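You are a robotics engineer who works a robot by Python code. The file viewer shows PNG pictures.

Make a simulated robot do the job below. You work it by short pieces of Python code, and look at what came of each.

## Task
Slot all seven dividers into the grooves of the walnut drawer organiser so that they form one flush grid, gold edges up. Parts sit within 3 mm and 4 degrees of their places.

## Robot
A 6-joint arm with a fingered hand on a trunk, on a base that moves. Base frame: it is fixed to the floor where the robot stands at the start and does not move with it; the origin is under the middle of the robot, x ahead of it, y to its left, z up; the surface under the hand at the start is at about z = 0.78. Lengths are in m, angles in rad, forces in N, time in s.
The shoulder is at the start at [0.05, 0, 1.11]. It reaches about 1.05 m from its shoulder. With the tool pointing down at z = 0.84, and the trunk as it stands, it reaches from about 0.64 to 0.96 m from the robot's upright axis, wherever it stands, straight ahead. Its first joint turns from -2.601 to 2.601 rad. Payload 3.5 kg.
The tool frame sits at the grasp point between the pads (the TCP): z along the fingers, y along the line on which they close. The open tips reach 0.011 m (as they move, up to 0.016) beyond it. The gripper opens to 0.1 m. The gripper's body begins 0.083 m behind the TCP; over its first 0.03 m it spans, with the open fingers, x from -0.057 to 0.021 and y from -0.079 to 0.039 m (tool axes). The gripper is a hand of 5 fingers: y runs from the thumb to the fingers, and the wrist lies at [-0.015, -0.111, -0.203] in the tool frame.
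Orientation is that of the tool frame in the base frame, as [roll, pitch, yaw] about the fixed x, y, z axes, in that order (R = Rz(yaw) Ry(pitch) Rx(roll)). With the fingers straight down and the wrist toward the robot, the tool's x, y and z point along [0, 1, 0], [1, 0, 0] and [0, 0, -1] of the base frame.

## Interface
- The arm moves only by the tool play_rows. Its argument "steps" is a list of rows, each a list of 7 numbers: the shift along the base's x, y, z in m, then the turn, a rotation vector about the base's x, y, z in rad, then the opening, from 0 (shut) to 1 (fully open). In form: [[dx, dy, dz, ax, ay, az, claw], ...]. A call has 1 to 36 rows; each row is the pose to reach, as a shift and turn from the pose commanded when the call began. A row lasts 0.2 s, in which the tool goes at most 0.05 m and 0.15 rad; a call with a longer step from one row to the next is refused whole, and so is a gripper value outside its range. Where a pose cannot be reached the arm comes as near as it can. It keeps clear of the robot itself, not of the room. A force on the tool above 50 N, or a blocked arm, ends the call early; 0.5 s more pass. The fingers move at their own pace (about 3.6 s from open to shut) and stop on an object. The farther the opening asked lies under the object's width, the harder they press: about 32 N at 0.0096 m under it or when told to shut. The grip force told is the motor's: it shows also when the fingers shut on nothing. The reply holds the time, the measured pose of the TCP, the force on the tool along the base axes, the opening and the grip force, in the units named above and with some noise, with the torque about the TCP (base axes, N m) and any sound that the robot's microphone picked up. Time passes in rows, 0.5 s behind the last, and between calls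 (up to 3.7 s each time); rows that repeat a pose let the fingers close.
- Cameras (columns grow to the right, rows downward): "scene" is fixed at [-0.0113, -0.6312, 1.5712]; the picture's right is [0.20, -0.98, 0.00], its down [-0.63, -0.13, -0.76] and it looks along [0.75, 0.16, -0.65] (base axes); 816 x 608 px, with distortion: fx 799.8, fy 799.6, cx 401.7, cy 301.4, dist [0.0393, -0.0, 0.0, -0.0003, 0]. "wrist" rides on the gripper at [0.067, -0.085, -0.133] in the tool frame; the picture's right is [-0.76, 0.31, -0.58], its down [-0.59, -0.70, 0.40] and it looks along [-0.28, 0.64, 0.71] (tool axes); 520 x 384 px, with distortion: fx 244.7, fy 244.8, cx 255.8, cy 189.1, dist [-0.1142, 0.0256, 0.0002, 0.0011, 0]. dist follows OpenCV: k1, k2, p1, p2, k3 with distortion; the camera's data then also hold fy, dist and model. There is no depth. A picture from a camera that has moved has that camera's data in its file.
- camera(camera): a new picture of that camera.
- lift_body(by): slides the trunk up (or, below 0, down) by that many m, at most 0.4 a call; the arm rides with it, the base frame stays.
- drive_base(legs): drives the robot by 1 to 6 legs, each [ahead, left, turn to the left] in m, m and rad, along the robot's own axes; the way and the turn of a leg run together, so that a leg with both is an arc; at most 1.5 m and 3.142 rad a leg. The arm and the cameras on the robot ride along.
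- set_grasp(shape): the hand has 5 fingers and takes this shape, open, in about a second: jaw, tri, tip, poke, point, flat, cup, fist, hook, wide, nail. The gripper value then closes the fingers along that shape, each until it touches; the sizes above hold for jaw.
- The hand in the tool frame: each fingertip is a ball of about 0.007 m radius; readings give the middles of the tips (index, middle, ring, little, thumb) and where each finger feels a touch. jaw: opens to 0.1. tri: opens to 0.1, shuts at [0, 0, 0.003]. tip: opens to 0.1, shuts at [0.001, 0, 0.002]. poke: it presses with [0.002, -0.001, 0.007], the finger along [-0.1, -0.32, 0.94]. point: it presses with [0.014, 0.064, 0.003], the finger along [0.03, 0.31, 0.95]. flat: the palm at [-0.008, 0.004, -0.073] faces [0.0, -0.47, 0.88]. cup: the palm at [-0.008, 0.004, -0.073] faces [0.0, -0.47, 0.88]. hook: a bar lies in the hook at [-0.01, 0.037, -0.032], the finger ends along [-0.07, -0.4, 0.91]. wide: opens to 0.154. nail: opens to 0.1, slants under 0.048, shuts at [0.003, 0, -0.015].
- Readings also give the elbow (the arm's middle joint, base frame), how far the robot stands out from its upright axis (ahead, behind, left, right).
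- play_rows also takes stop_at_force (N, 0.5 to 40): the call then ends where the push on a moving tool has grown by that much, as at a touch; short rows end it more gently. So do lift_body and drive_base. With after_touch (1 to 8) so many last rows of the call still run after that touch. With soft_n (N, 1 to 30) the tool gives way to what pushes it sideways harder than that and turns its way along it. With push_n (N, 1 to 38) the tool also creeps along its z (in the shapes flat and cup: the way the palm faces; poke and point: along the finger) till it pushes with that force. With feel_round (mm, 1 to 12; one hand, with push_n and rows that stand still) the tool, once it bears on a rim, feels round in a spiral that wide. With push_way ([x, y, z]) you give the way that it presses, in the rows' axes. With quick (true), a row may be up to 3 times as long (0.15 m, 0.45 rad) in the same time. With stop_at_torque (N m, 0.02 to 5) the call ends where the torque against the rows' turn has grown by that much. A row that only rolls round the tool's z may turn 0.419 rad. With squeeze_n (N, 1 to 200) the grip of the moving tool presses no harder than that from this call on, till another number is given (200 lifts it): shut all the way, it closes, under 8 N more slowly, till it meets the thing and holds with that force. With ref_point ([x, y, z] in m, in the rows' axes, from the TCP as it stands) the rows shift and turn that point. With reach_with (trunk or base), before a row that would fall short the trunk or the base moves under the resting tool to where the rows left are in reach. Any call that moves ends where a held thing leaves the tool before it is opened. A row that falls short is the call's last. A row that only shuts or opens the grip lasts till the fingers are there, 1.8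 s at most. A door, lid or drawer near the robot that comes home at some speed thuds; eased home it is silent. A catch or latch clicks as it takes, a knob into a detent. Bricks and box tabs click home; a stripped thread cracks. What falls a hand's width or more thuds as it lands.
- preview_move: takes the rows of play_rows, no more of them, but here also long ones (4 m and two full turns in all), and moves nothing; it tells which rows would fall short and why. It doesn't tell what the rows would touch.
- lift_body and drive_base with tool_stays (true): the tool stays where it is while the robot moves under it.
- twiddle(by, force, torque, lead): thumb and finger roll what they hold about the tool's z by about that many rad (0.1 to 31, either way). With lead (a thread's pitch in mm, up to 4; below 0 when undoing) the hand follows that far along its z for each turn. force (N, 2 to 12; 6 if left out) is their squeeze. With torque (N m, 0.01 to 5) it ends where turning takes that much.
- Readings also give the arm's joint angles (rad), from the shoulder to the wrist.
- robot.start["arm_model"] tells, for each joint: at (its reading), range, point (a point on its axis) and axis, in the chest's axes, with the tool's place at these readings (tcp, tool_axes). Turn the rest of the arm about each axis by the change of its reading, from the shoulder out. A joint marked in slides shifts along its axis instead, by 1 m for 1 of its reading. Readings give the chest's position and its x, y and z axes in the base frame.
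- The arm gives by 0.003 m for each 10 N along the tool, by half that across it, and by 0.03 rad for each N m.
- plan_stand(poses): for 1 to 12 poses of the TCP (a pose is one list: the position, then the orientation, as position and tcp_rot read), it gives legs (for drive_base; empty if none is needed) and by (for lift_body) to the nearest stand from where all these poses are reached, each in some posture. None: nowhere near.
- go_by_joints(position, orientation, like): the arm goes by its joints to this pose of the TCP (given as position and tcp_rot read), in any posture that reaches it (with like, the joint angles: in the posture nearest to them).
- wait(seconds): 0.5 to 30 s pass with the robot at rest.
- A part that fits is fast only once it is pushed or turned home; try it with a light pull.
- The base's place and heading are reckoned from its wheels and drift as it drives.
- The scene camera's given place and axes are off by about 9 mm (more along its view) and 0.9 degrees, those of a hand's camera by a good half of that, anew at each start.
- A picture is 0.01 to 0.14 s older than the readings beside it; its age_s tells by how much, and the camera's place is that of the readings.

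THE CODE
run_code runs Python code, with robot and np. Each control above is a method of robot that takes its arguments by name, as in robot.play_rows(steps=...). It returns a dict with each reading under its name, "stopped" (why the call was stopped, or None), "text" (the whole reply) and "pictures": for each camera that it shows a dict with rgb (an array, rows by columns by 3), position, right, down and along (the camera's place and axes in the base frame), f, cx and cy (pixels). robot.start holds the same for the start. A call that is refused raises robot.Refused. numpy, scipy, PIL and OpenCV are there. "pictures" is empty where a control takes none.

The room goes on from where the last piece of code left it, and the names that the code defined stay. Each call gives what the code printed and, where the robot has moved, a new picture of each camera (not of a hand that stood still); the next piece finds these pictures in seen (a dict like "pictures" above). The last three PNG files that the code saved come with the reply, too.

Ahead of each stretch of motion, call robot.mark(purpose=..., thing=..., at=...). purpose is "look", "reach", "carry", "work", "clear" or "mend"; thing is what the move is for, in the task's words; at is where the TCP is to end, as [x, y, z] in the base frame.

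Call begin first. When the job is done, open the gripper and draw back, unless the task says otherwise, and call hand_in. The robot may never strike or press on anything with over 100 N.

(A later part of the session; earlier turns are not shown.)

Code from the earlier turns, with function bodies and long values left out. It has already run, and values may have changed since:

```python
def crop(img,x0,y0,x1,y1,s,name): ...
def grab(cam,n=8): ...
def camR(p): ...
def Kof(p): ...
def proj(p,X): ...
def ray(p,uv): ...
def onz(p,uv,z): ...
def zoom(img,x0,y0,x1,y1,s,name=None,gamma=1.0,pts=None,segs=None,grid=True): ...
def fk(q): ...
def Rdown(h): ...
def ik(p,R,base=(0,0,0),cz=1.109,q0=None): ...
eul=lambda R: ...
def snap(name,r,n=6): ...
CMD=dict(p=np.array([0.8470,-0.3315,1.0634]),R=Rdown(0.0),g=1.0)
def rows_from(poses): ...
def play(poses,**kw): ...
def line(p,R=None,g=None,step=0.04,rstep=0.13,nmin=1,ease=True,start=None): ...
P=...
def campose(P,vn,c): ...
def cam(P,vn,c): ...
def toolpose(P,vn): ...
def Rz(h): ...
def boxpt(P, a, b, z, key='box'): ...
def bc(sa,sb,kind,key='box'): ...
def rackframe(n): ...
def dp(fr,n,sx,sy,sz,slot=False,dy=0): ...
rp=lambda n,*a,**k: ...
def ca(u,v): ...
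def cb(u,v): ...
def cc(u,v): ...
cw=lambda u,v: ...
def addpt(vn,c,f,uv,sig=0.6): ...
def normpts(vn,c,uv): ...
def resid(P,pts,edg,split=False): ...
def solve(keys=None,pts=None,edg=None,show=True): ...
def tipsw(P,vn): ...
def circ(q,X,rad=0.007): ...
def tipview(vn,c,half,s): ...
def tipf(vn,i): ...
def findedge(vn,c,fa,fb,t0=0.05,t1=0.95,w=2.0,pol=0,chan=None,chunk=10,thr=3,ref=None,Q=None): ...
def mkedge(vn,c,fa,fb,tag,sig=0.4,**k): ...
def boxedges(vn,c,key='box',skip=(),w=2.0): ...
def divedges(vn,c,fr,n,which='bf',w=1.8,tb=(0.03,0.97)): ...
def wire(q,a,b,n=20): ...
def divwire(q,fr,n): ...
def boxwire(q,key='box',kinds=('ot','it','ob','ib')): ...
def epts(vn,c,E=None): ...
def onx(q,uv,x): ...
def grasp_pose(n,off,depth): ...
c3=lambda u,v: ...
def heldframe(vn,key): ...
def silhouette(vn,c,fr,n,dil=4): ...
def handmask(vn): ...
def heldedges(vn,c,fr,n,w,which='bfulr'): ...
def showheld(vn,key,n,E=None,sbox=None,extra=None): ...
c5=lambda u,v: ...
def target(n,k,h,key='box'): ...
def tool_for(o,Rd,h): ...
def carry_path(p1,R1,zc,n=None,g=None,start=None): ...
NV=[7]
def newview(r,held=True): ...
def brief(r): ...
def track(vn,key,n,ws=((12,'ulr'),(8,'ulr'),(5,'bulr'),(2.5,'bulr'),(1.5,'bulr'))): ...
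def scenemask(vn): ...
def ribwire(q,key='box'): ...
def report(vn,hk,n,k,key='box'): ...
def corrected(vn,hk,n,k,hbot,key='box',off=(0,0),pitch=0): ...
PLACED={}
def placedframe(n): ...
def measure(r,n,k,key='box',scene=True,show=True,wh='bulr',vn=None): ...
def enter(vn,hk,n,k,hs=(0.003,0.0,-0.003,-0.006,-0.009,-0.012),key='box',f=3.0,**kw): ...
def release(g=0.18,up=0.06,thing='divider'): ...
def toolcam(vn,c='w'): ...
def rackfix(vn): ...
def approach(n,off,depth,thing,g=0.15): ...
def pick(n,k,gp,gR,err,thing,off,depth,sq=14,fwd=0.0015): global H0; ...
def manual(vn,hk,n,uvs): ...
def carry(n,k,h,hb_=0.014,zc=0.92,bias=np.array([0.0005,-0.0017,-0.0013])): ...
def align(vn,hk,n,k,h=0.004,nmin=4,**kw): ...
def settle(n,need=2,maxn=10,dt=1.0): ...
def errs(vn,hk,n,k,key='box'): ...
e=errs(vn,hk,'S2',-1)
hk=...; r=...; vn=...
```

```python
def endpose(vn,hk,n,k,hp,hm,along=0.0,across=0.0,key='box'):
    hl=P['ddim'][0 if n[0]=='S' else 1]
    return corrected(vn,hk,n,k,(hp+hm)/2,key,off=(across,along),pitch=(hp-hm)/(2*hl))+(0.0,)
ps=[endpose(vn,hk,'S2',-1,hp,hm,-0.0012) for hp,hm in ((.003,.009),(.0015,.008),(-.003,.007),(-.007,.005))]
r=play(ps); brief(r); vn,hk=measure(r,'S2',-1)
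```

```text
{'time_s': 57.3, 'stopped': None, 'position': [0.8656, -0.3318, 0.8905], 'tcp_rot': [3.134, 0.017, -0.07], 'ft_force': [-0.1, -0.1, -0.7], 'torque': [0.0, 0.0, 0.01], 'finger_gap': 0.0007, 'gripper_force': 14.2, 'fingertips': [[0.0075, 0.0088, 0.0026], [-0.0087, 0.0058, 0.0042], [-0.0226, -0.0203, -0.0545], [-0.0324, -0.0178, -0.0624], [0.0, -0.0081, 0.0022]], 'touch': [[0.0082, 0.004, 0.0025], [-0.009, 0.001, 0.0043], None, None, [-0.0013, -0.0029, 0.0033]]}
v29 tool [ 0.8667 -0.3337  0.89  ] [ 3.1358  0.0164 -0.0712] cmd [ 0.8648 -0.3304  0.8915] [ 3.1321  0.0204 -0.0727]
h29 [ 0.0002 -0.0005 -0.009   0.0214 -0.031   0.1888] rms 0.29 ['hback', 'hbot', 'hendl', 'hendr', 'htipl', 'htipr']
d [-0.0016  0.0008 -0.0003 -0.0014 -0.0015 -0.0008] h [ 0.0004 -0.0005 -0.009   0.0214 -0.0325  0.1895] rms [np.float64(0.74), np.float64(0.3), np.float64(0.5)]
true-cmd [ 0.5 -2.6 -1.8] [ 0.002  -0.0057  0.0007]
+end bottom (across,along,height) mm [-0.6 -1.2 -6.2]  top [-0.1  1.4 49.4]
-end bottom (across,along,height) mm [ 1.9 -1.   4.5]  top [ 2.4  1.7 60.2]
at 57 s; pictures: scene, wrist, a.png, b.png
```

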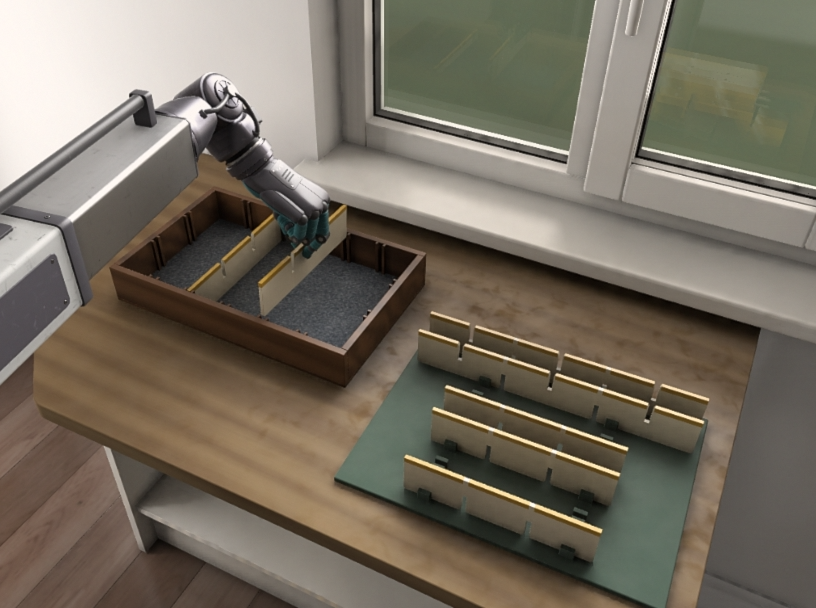

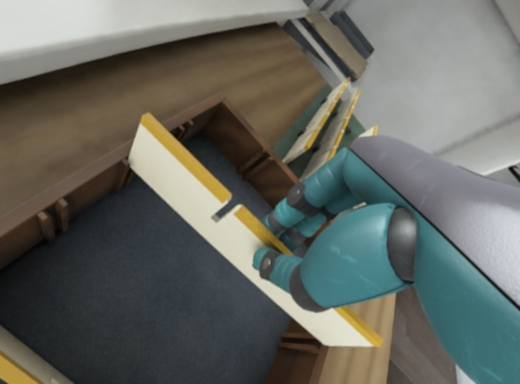

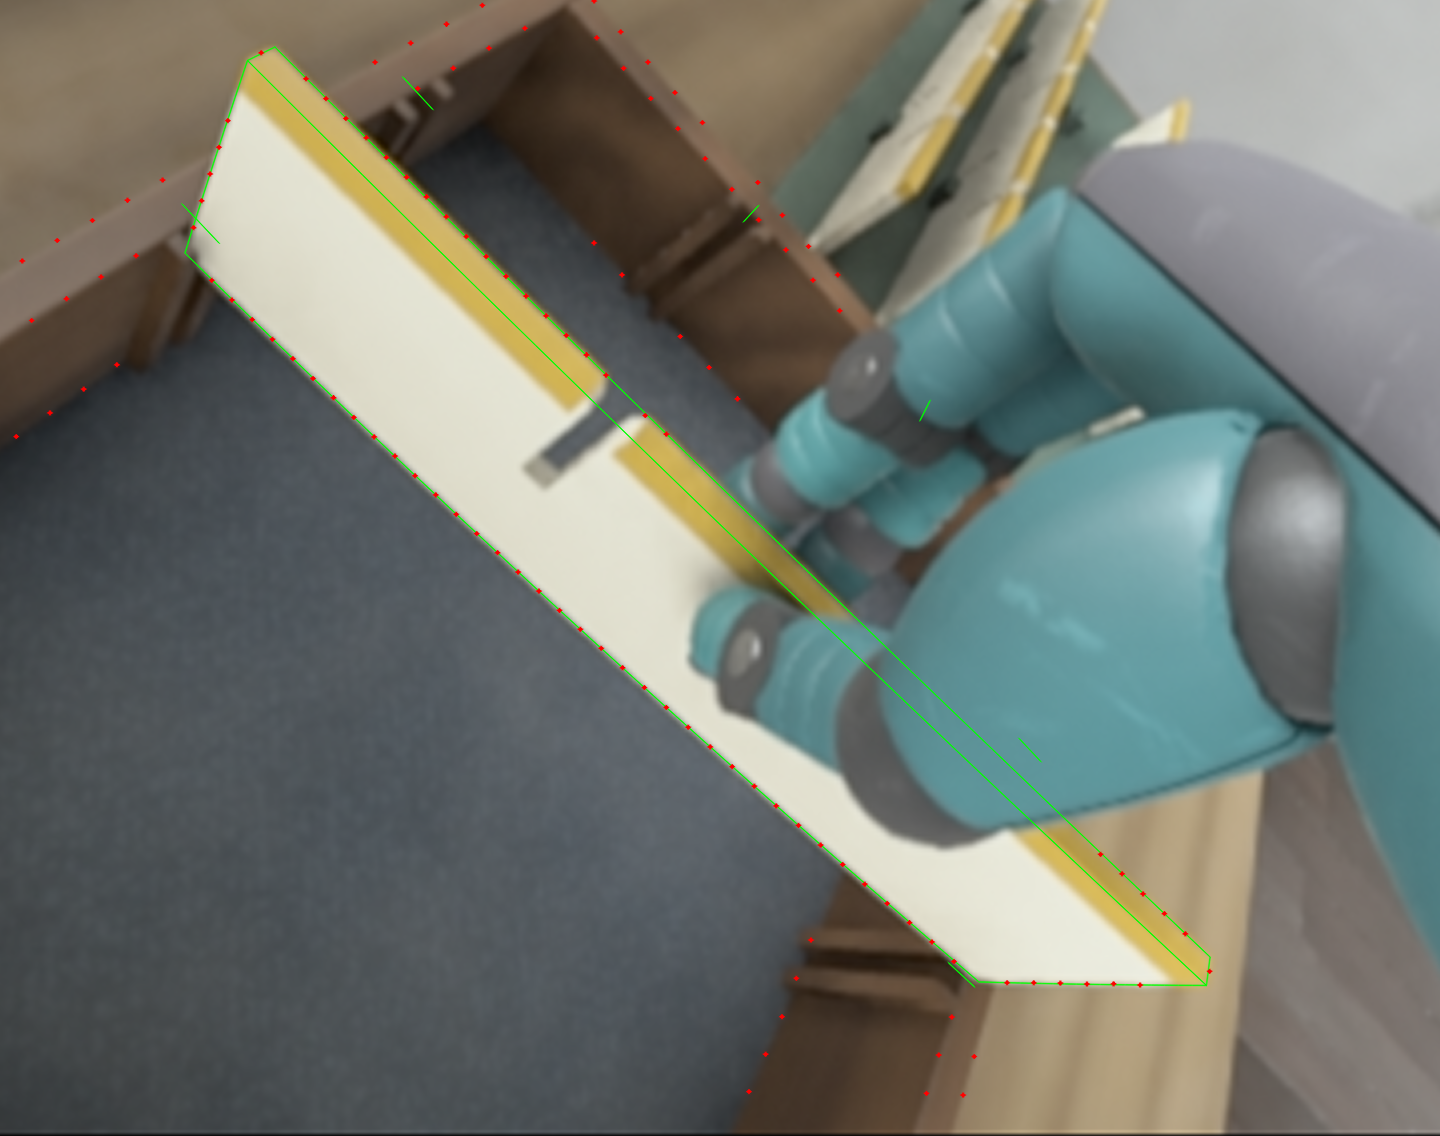

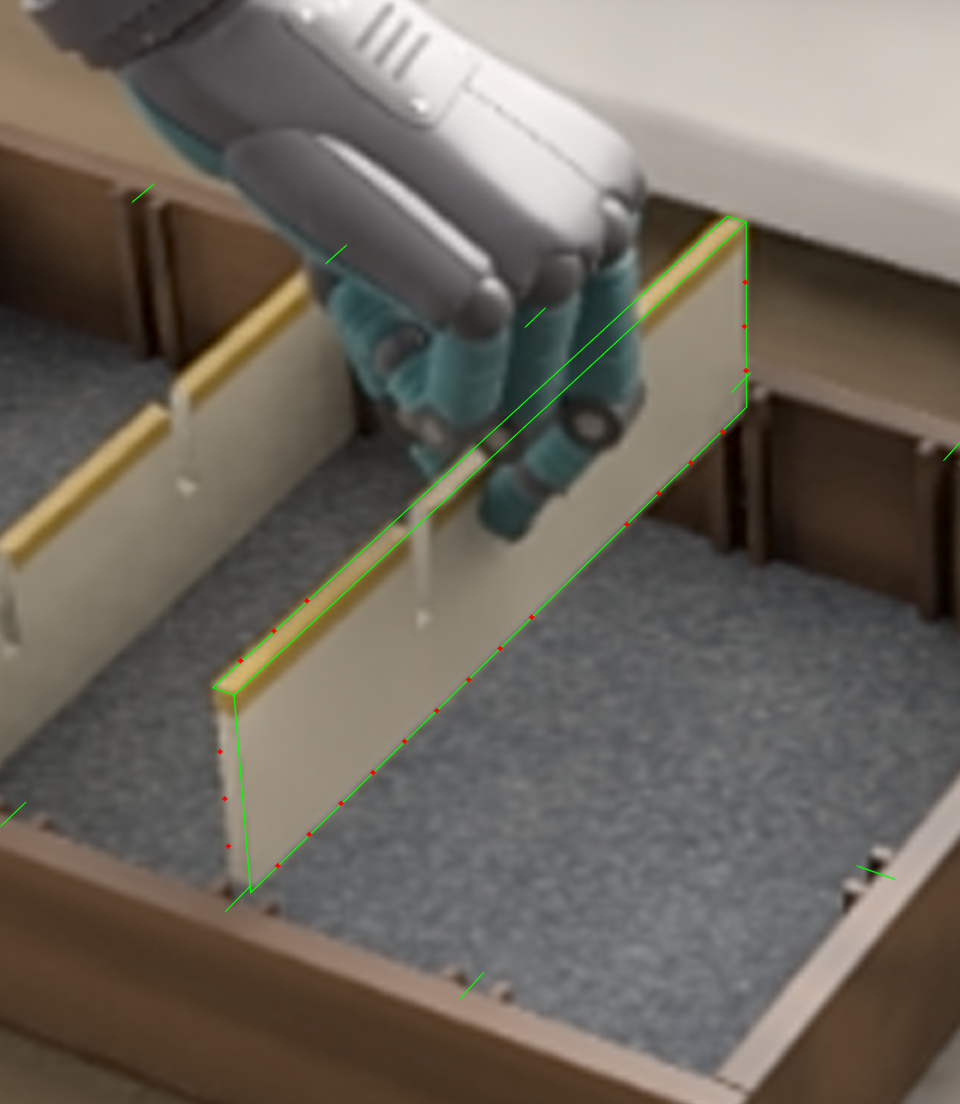

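```python
ps=[endpose(vn,hk,'S2',-1,hp,hm,al) for hp,hm,al in ((-.007,.002,.0003),(-.008,-.002,.0003),(-.010,-.008,.0002),(-.014,-.014,0))]
r=play(ps,stop_at_force=4); brief(r); vn,hk=measure(r,'S2',-1)
```

```text
{'time_s': 58.6, 'stopped': None, 'position': [0.8653, -0.3299, 0.8767], 'tcp_rot': [3.111, -0.026, -0.083], 'ft_force': [-0.8, 0.0, -0.9], 'torque': [0.01, -0.01, 0.0], 'finger_gap': 0.0008, 'gripper_force': 13.7, 'fingertips': [[0.0075, 0.0088, 0.0026], [-0.0087, 0.0058, 0.0042], [-0.0226, -0.0203, -0.0545], [-0.0324, -0.0178, -0.0624], [-0.0007, -0.0079, 0.0032]], 'touch': [[0.0084, 0.0037, 0.0021], [-0.0089, 0.0005, 0.0037], None, None, [-0.0016, -0.0022, 0.003]]}
v30 tool [ 0.8643 -0.3311  0.8767] [ 3.1128 -0.0274 -0.0831] cmd [ 0.864  -0.3291  0.8784] [ 3.1149 -0.0248 -0.0835]
h30 [-0.     -0.0006 -0.009   0.024  -0.0324  0.1845] rms 0.49 ['hback', 'hbot', 'hendl', 'hendr', 'htipl', 'htipr']
d [-0.0003  0.     -0.0005 -0.0009 -0.0025  0.0005] h [ 0.0001 -0.0005 -0.009   0.024  -0.0342  0.1855] rms [np.float64(0.83), np.float64(0.5), np.float64(0.72)]
true-cmd [ 0.4 -2.1 -2.2] [-0.0032 -0.0049  0.0008]
+end bottom (across,along,height) mm [ -0.7  -0.5 -14.6]  top [-0.9 -0.4 41.1]
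-end bottom (across,along,height) mm [  0.2  -0.5 -14.3]  top [ 0.  -0.4 41.4]
at 59 s; pictures: scene, wrist, a.png, b.png
```

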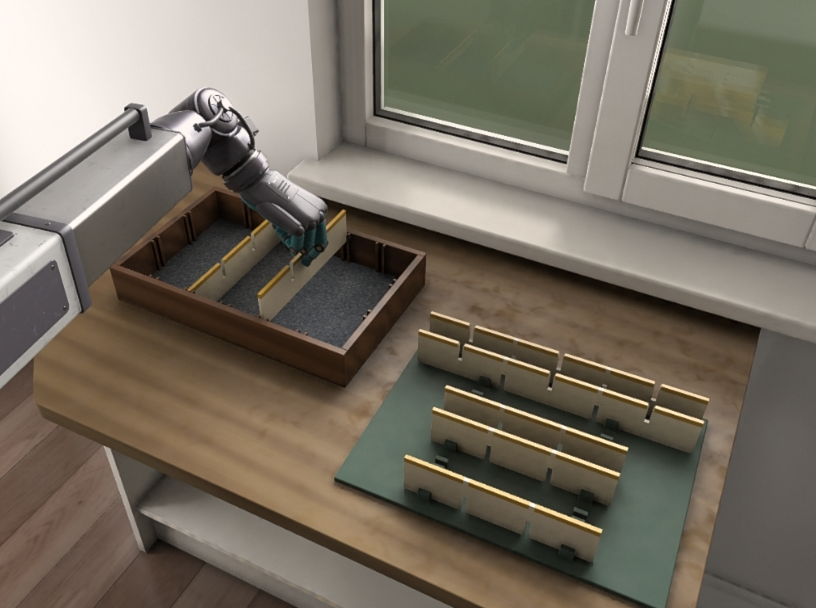

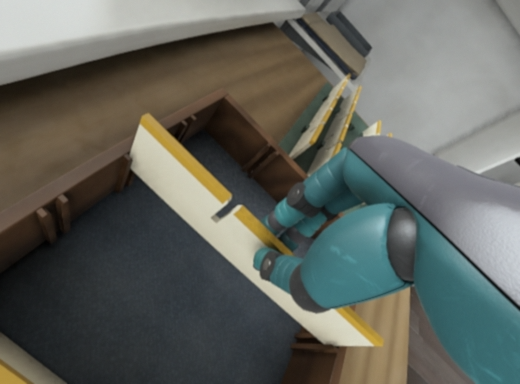

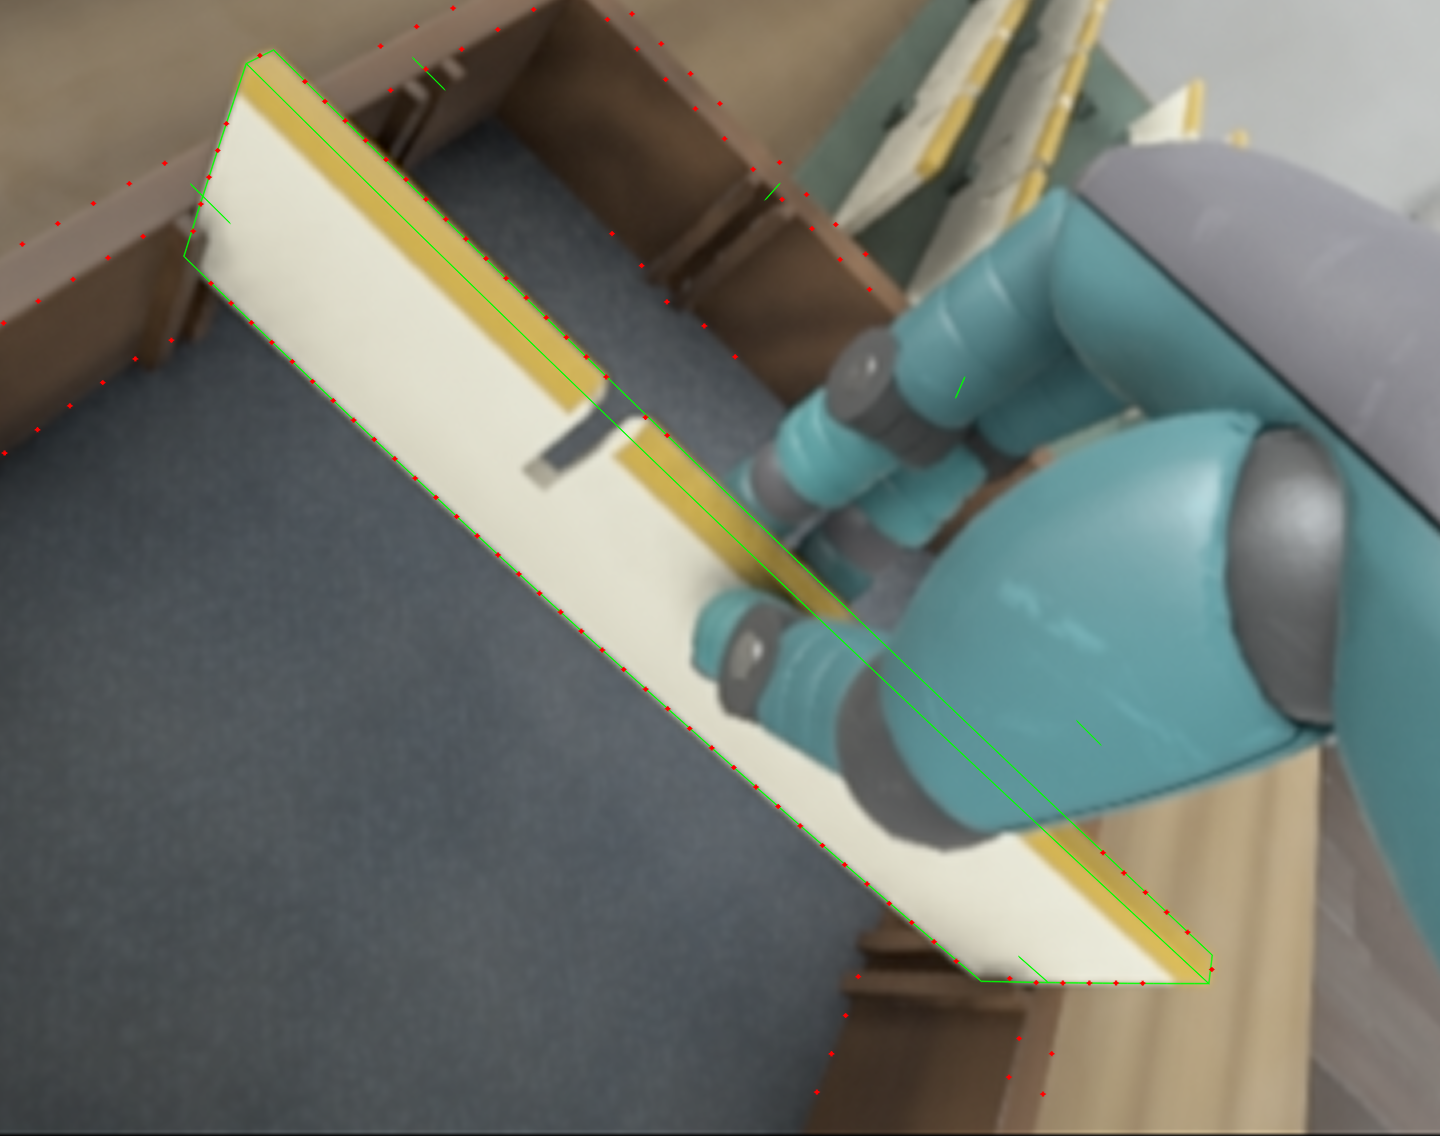

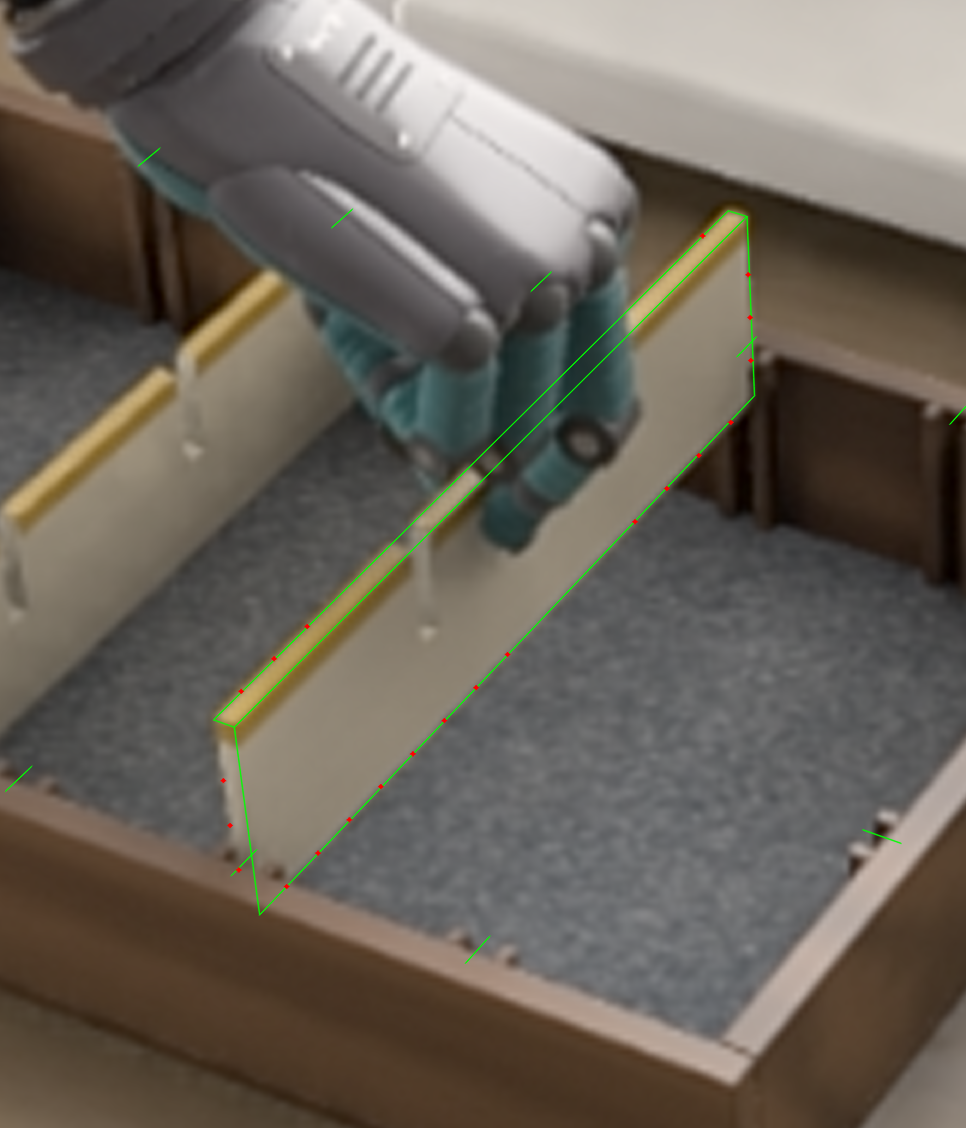

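```python
def seat(vn,hk,n,k,f=4.0,key='box',off=(0,0)):
    h0=errs(vn,hk,n,k,key)[:,2].mean()
    hs=[h for h in (-.02,-.028,-.036,-.044,-.05,-.053,-.055,-.057,-.0585) if h<h0-0.003]
    ps=[corrected(vn,hk,n,k,h,key,off=off)+(0.0,) for h in hs]
    r=play(ps,stop_at_force=f); brief(r)
    if r['stopped']: CMD['p']=np.array([ps[-1][0][0],ps[-1][0][1],r['position'][2]+0.0008])
    vn,hk=newview(r); report(vn,hk,n,k,key); showheld(vn,hk,n); return vn,hk
vn,hk=seat(vn,hk,'S2',-1)
```

```text
STOPPED stopped in row 9: the force on the tool changed by as much as was asked; the commanded pose now lies on the row's line, as far along as the tool got
{'time_s': 61.7, 'stopped': "stopped in row 9: the force on the tool changed by as much as was asked; the commanded pose now lies on the row's line, as far along as the tool got", 'position': [0.8651, -0.3319, 0.8354], 'tcp_rot': [3.111, -0.026, -0.083], 'ft_force': [1.0, 0.6, 1.3], 'torque': [0.01, -0.02, 0.02], 'finger_gap': 0.0029, 'gripper_force': 14.3, 'fingertips': [[0.0069, 0.0087, 0.0024], [-0.0126, 0.0048, 0.0037], [-0.0226, -0.0203, -0.0545], [-0.0324, -0.0178, -0.0624], [-0.0026, -0.0081, 0.0034]], 'touch': [[0.008, 0.0041, 0.0013], [-0.0127, -0.0004, 0.0038], None, None, [-0.0028, -0.0029, 0.0025]]}
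>> ["stopped in row 9: the force on the tool changed by as much as was asked; the commanded pose now lies on the row's line, as far along as the tool got"]
v31 tool [ 0.864  -0.3329  0.8359] [ 3.113  -0.0288 -0.0818] cmd [ 0.8643 -0.3296  0.8362] [ 3.1174 -0.0266 -0.0875]
+end bottom (across,along,height) mm [  0.9  -0.4 -55. ]  top [ 0.7 -0.3  0.7]
-end bottom (across,along,height) mm [  1.9  -0.4 -54.4]  top [ 1.8 -0.3  1.3]
at 62 s; pictures: scene, wrist, a.png, b.png
```

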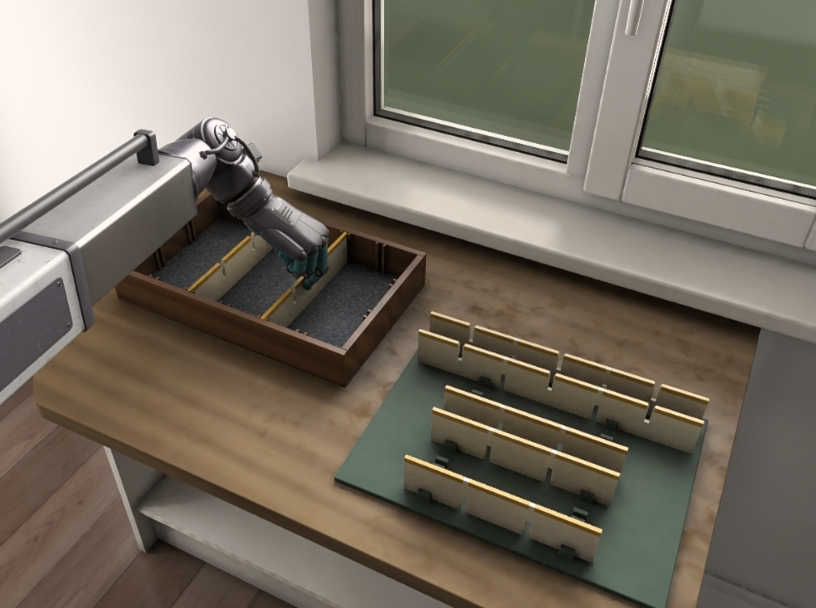

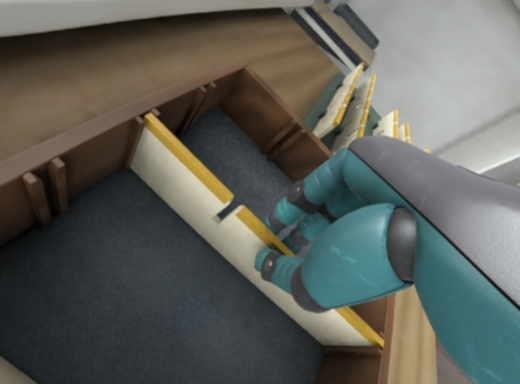

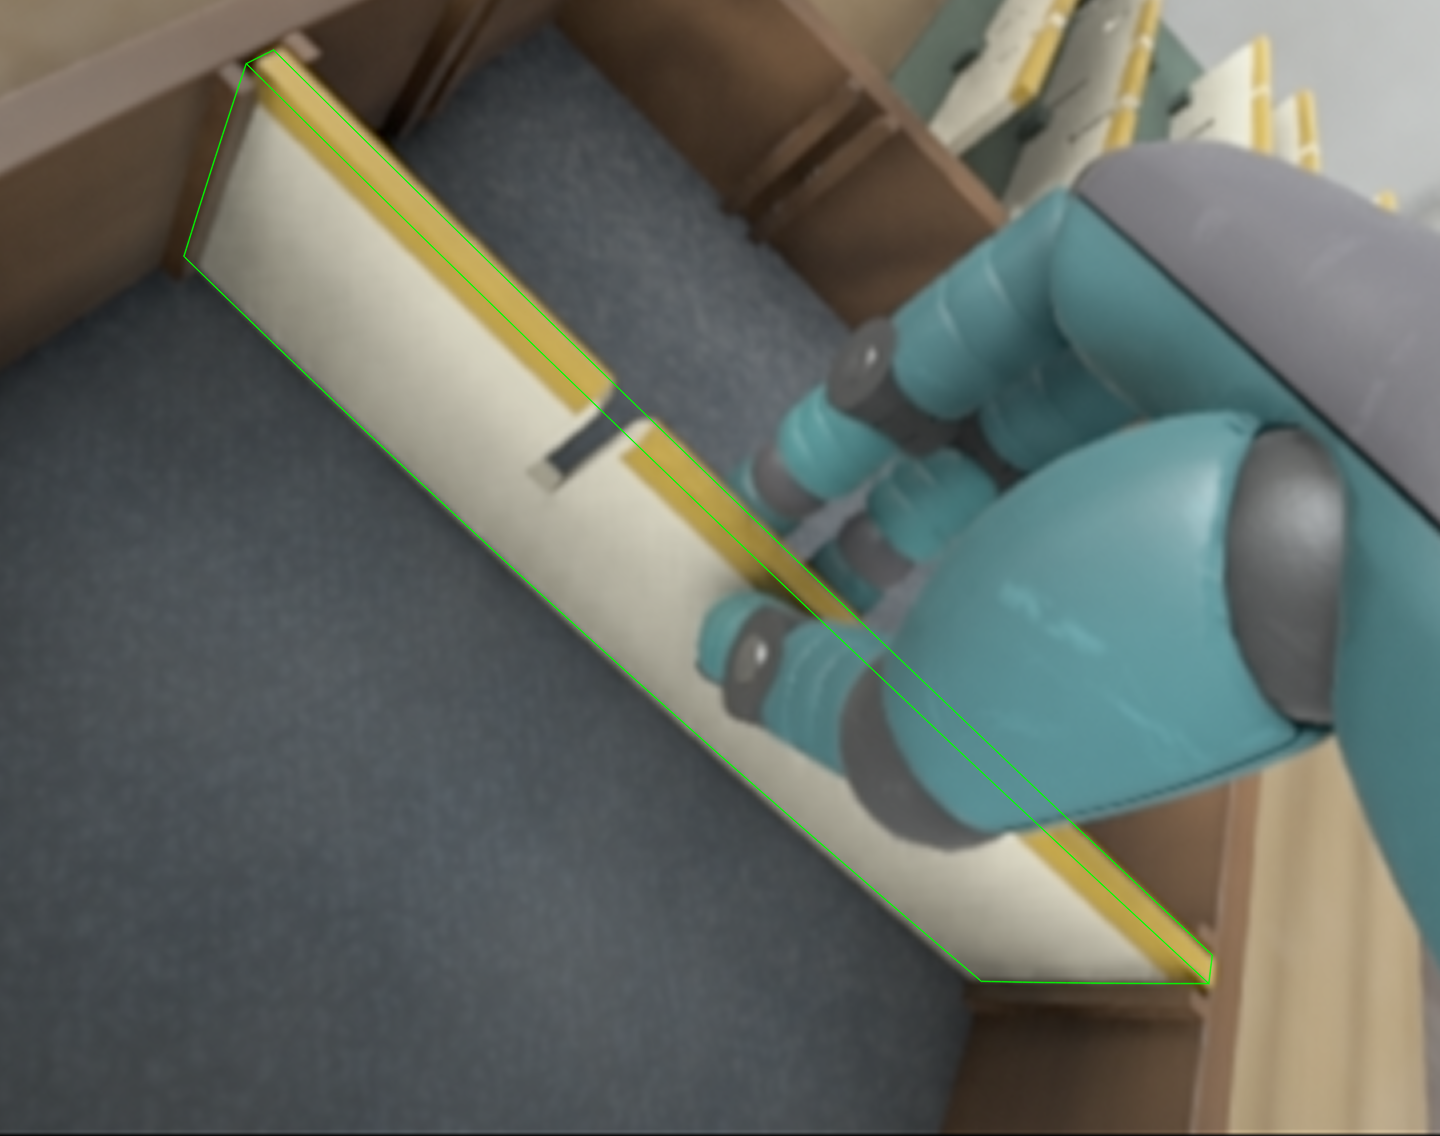

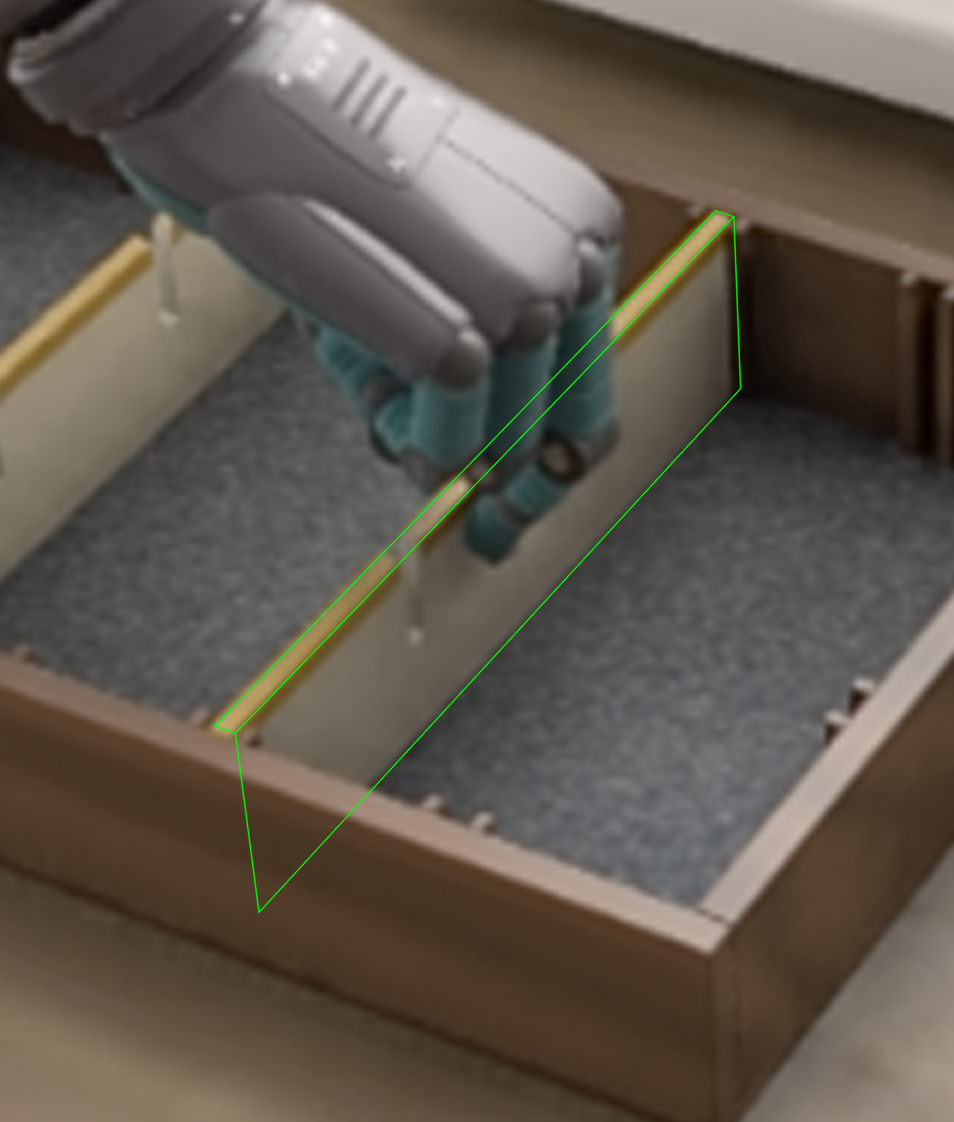

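```python
PLACED['S2']=-1
r=release(thing='second short divider with slots on top')
r=robot.set_grasp(shape='jaw'); CMD['g']=1.0
gp,gR,err=approach('L1',0.0025,0.012,'first long divider')
vn='v%d'%NV[0]
q=cam(P,vn,'s'); _=zoom(q['rgb'],100,170,440,400,4,'b.png',0.7,None,boxwire(q,kinds=('ot',))+sum([divwire(q,placedframe(m),m)[:2] for m in PLACED],[]))
```

```text
{'time_s': 63.9, 'stopped': None, 'position': [0.8649, -0.3302, 0.8953], 'tcp_rot': [3.114, -0.027, -0.092], 'ft_force': [-0.3, 0.4, 0.6], 'torque': [0.0, 0.01, 0.0], 'finger_gap': 0.0185, 'gripper_force': 0.0, 'fingertips': [[0.0092, 0.0161, 0.004], [-0.0096, 0.0156, 0.0038], [-0.0233, -0.0163, -0.0398], [-0.0332, -0.0161, -0.0485], [0.0003, -0.0167, 0.0031]]}
{'time_s': 69.1, 'stopped': None, 'position': [0.734, -0.6934, 0.8681], 'tcp_rot': [-3.141, -0.001, 1.329], 'ft_force': [0.7, 1.4, 0.1], 'torque': [0.01, -0.01, -0.02], 'finger_gap': 0.015, 'gripper_force': 0.0, 'fingertips': [[0.0054, 0.0142, 0.0045], [-0.0112, 0.0156, 0.0038], [-0.0275, 0.0152, 0.0006], [-0.042, 0.0176, -0.0109], [-0.0005, -0.0147, 0.0025]]}
v32 tool [ 0.7338 -0.6928  0.8675] [-3.1396 -0.0011  1.3289] cmd [ 0.7328 -0.6903  0.8689] [-3.1416 -0.      1.3313]
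rms 0.34 true-cmd [ 0.5 -2.2 -1.6] [ 0.0021  0.0018 -0.0028]
at 69 s; pictures: scene, wrist, a.png, b.png
```

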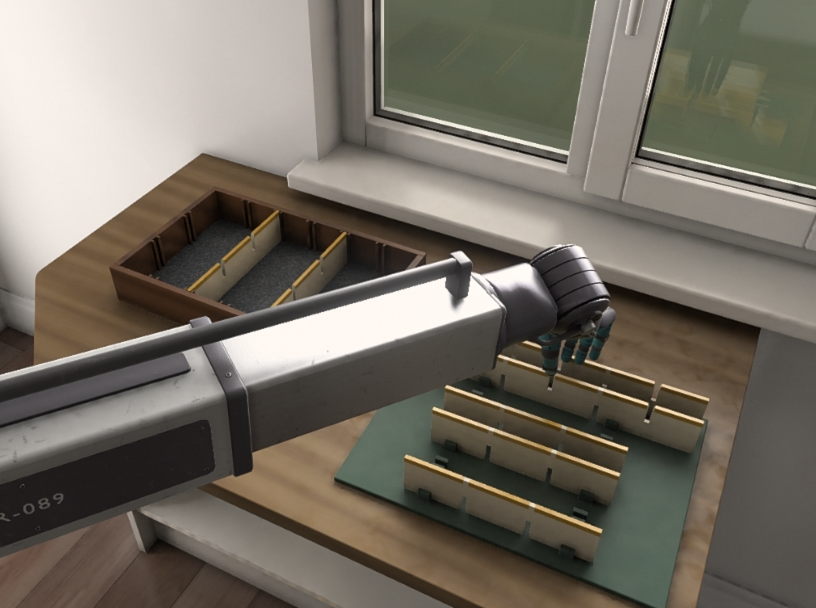

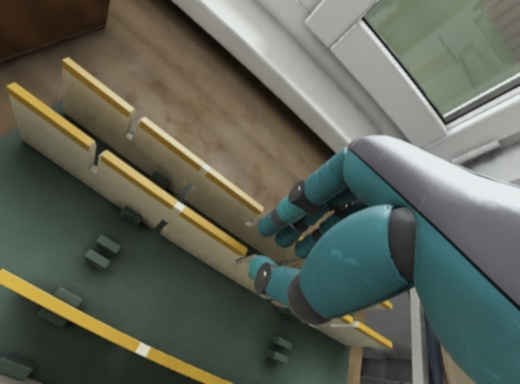

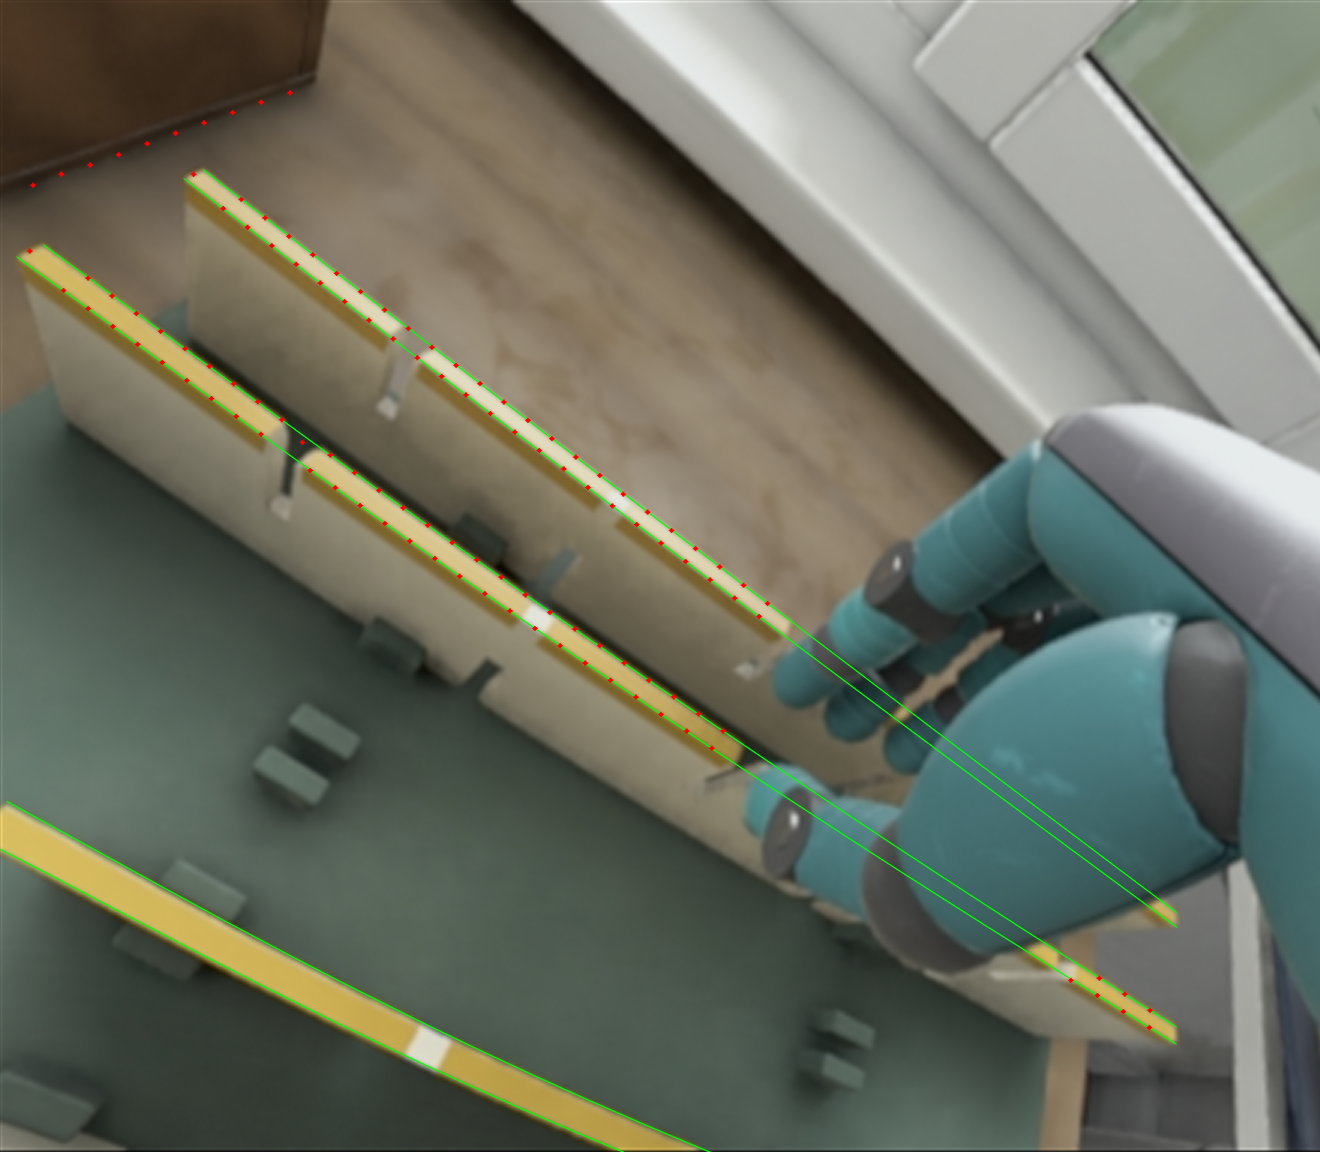

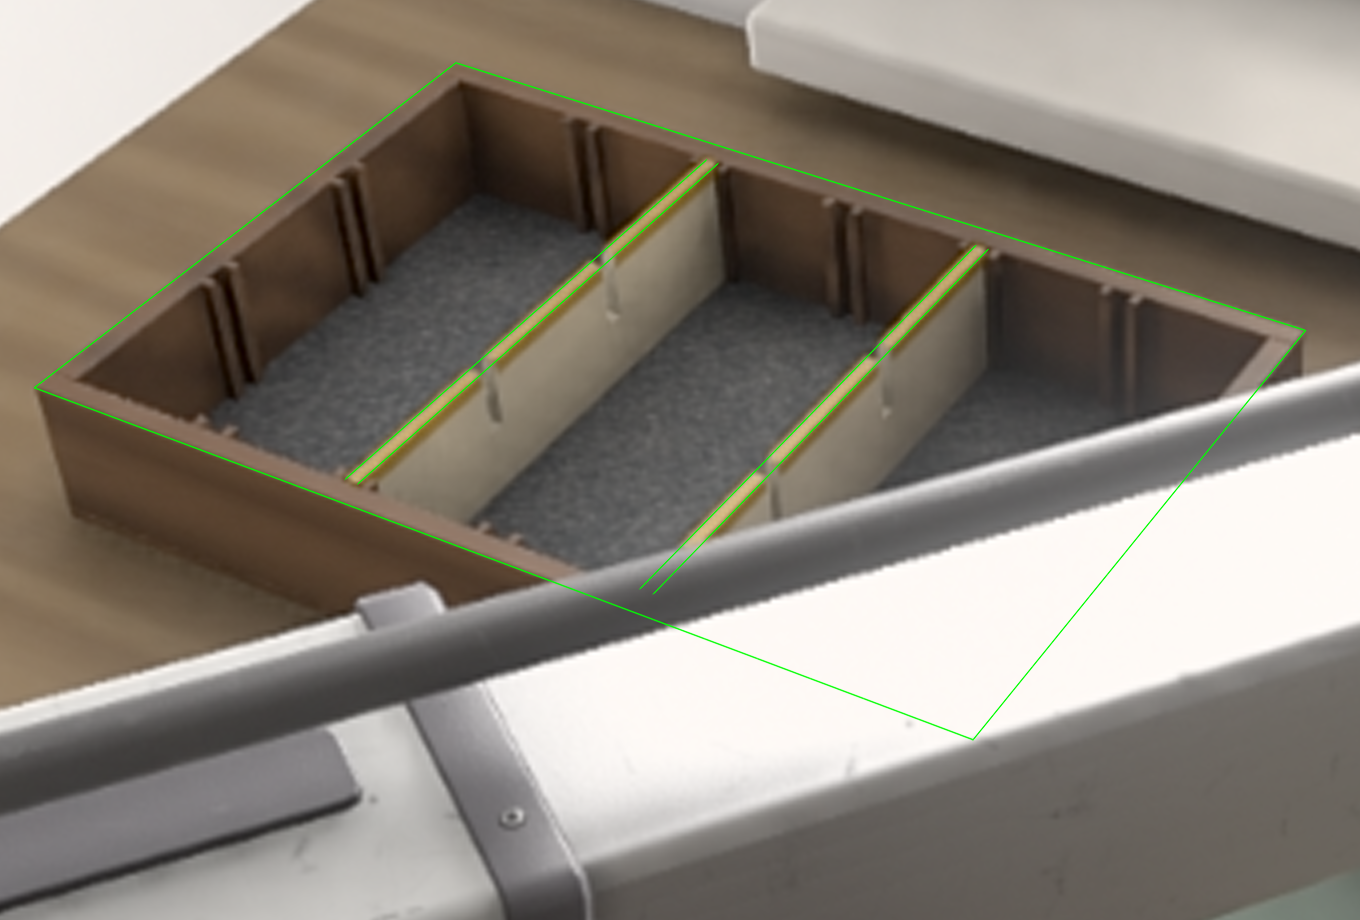

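```python
def showheld(vn,key,n,E=None,sbox=None,extra=None):
    fr=heldframe(vn,key); q=cam(P,vn,'w')
    zoom(q['rgb'],*((80,80,440,384,4) if n[0]=='S' else (0,0,460,384,3)),'a.png',0.75,epts(vn,'w',E) if E else None,divwire(q,fr,n)+(extra(q) if extra else []))
    q=cam(P,vn,'s'); W=divwire(q,fr,n); U=np.vstack(W); lo=np.floor(U.min(0))-30; hi=np.ceil(U.max(0))+30
    zoom(q['rgb'],*lo,*hi,int(min(1400/(hi[0]-lo[0]),1000/(hi[1]-lo[1]))),'b.png',0.7,epts(vn,'s',E) if E else None,W+(extra(q) if extra else []))
vn,hk=pick('L1',1,gp,gR,err,'first long divider',0.0025,0.012,sq=20)
```

```text
{'time_s': 74.2, 'stopped': None, 'position': [0.7347, -0.69, 0.8331], 'tcp_rot': [-3.139, -0.001, 1.329], 'ft_force': [-0.9, 0.0, 0.4], 'mean force': [-0.01, -0.18, 0.19], 'torque': [0.01, -0.02, 0.0], 'finger_gap': 0.0001, 'gripper_force': 19.8, 'fingertips': [[0.009, 0.0051, 0.0015], [-0.0099, 0.006, 0.0025], [-0.0268, 0.0063, -0.0003], [-0.0435, 0.0068, -0.0123], [0.0008, -0.009, 0.0029]], 'touch': [[0.0087, 0.0014, 0.0019], [-0.0104, 0.0014, 0.0035], [-0.027, 0.0004, 0.0002], None, [0.0014, -0.0036, 0.0031]]}
{'time_s': 75.9, 'stopped': None, 'position': [0.7344, -0.6913, 0.9182], 'tcp_rot': [-3.139, -0.001, 1.327], 'ft_force': [0.2, 0.5, -0.8], 'torque': [0.03, 0.0, 0.0], 'finger_gap': 0.0002, 'gripper_force': 20.1, 'fingertips': [[0.0083, 0.0059, 0.0017], [-0.0099, 0.006, 0.0025], [-0.0264, 0.0067, -0.0011], [-0.0423, 0.005, -0.0127], [0.0012, -0.0079, 0.0019]], 'touch': [[0.0075, 0.0016, 0.0019], [-0.0097, 0.0011, 0.0033], [-0.0273, 0.0004, -0.0014], None, [0.0007, -0.0028, 0.0017]]}
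v33 tool [ 0.7343 -0.6907  0.9181] [-3.1404 -0.0013  1.3276] cmd [ 0.7338 -0.6884  0.9195] [-3.1416 -0.      1.3313]
h33 [-0.0028 -0.0015 -0.0107 -0.0255  0.009   0.052 ] rms 0.34 ['hback', 'hbot', 'hfront']
at 76 s; pictures: scene, wrist, a.png, b.png
```

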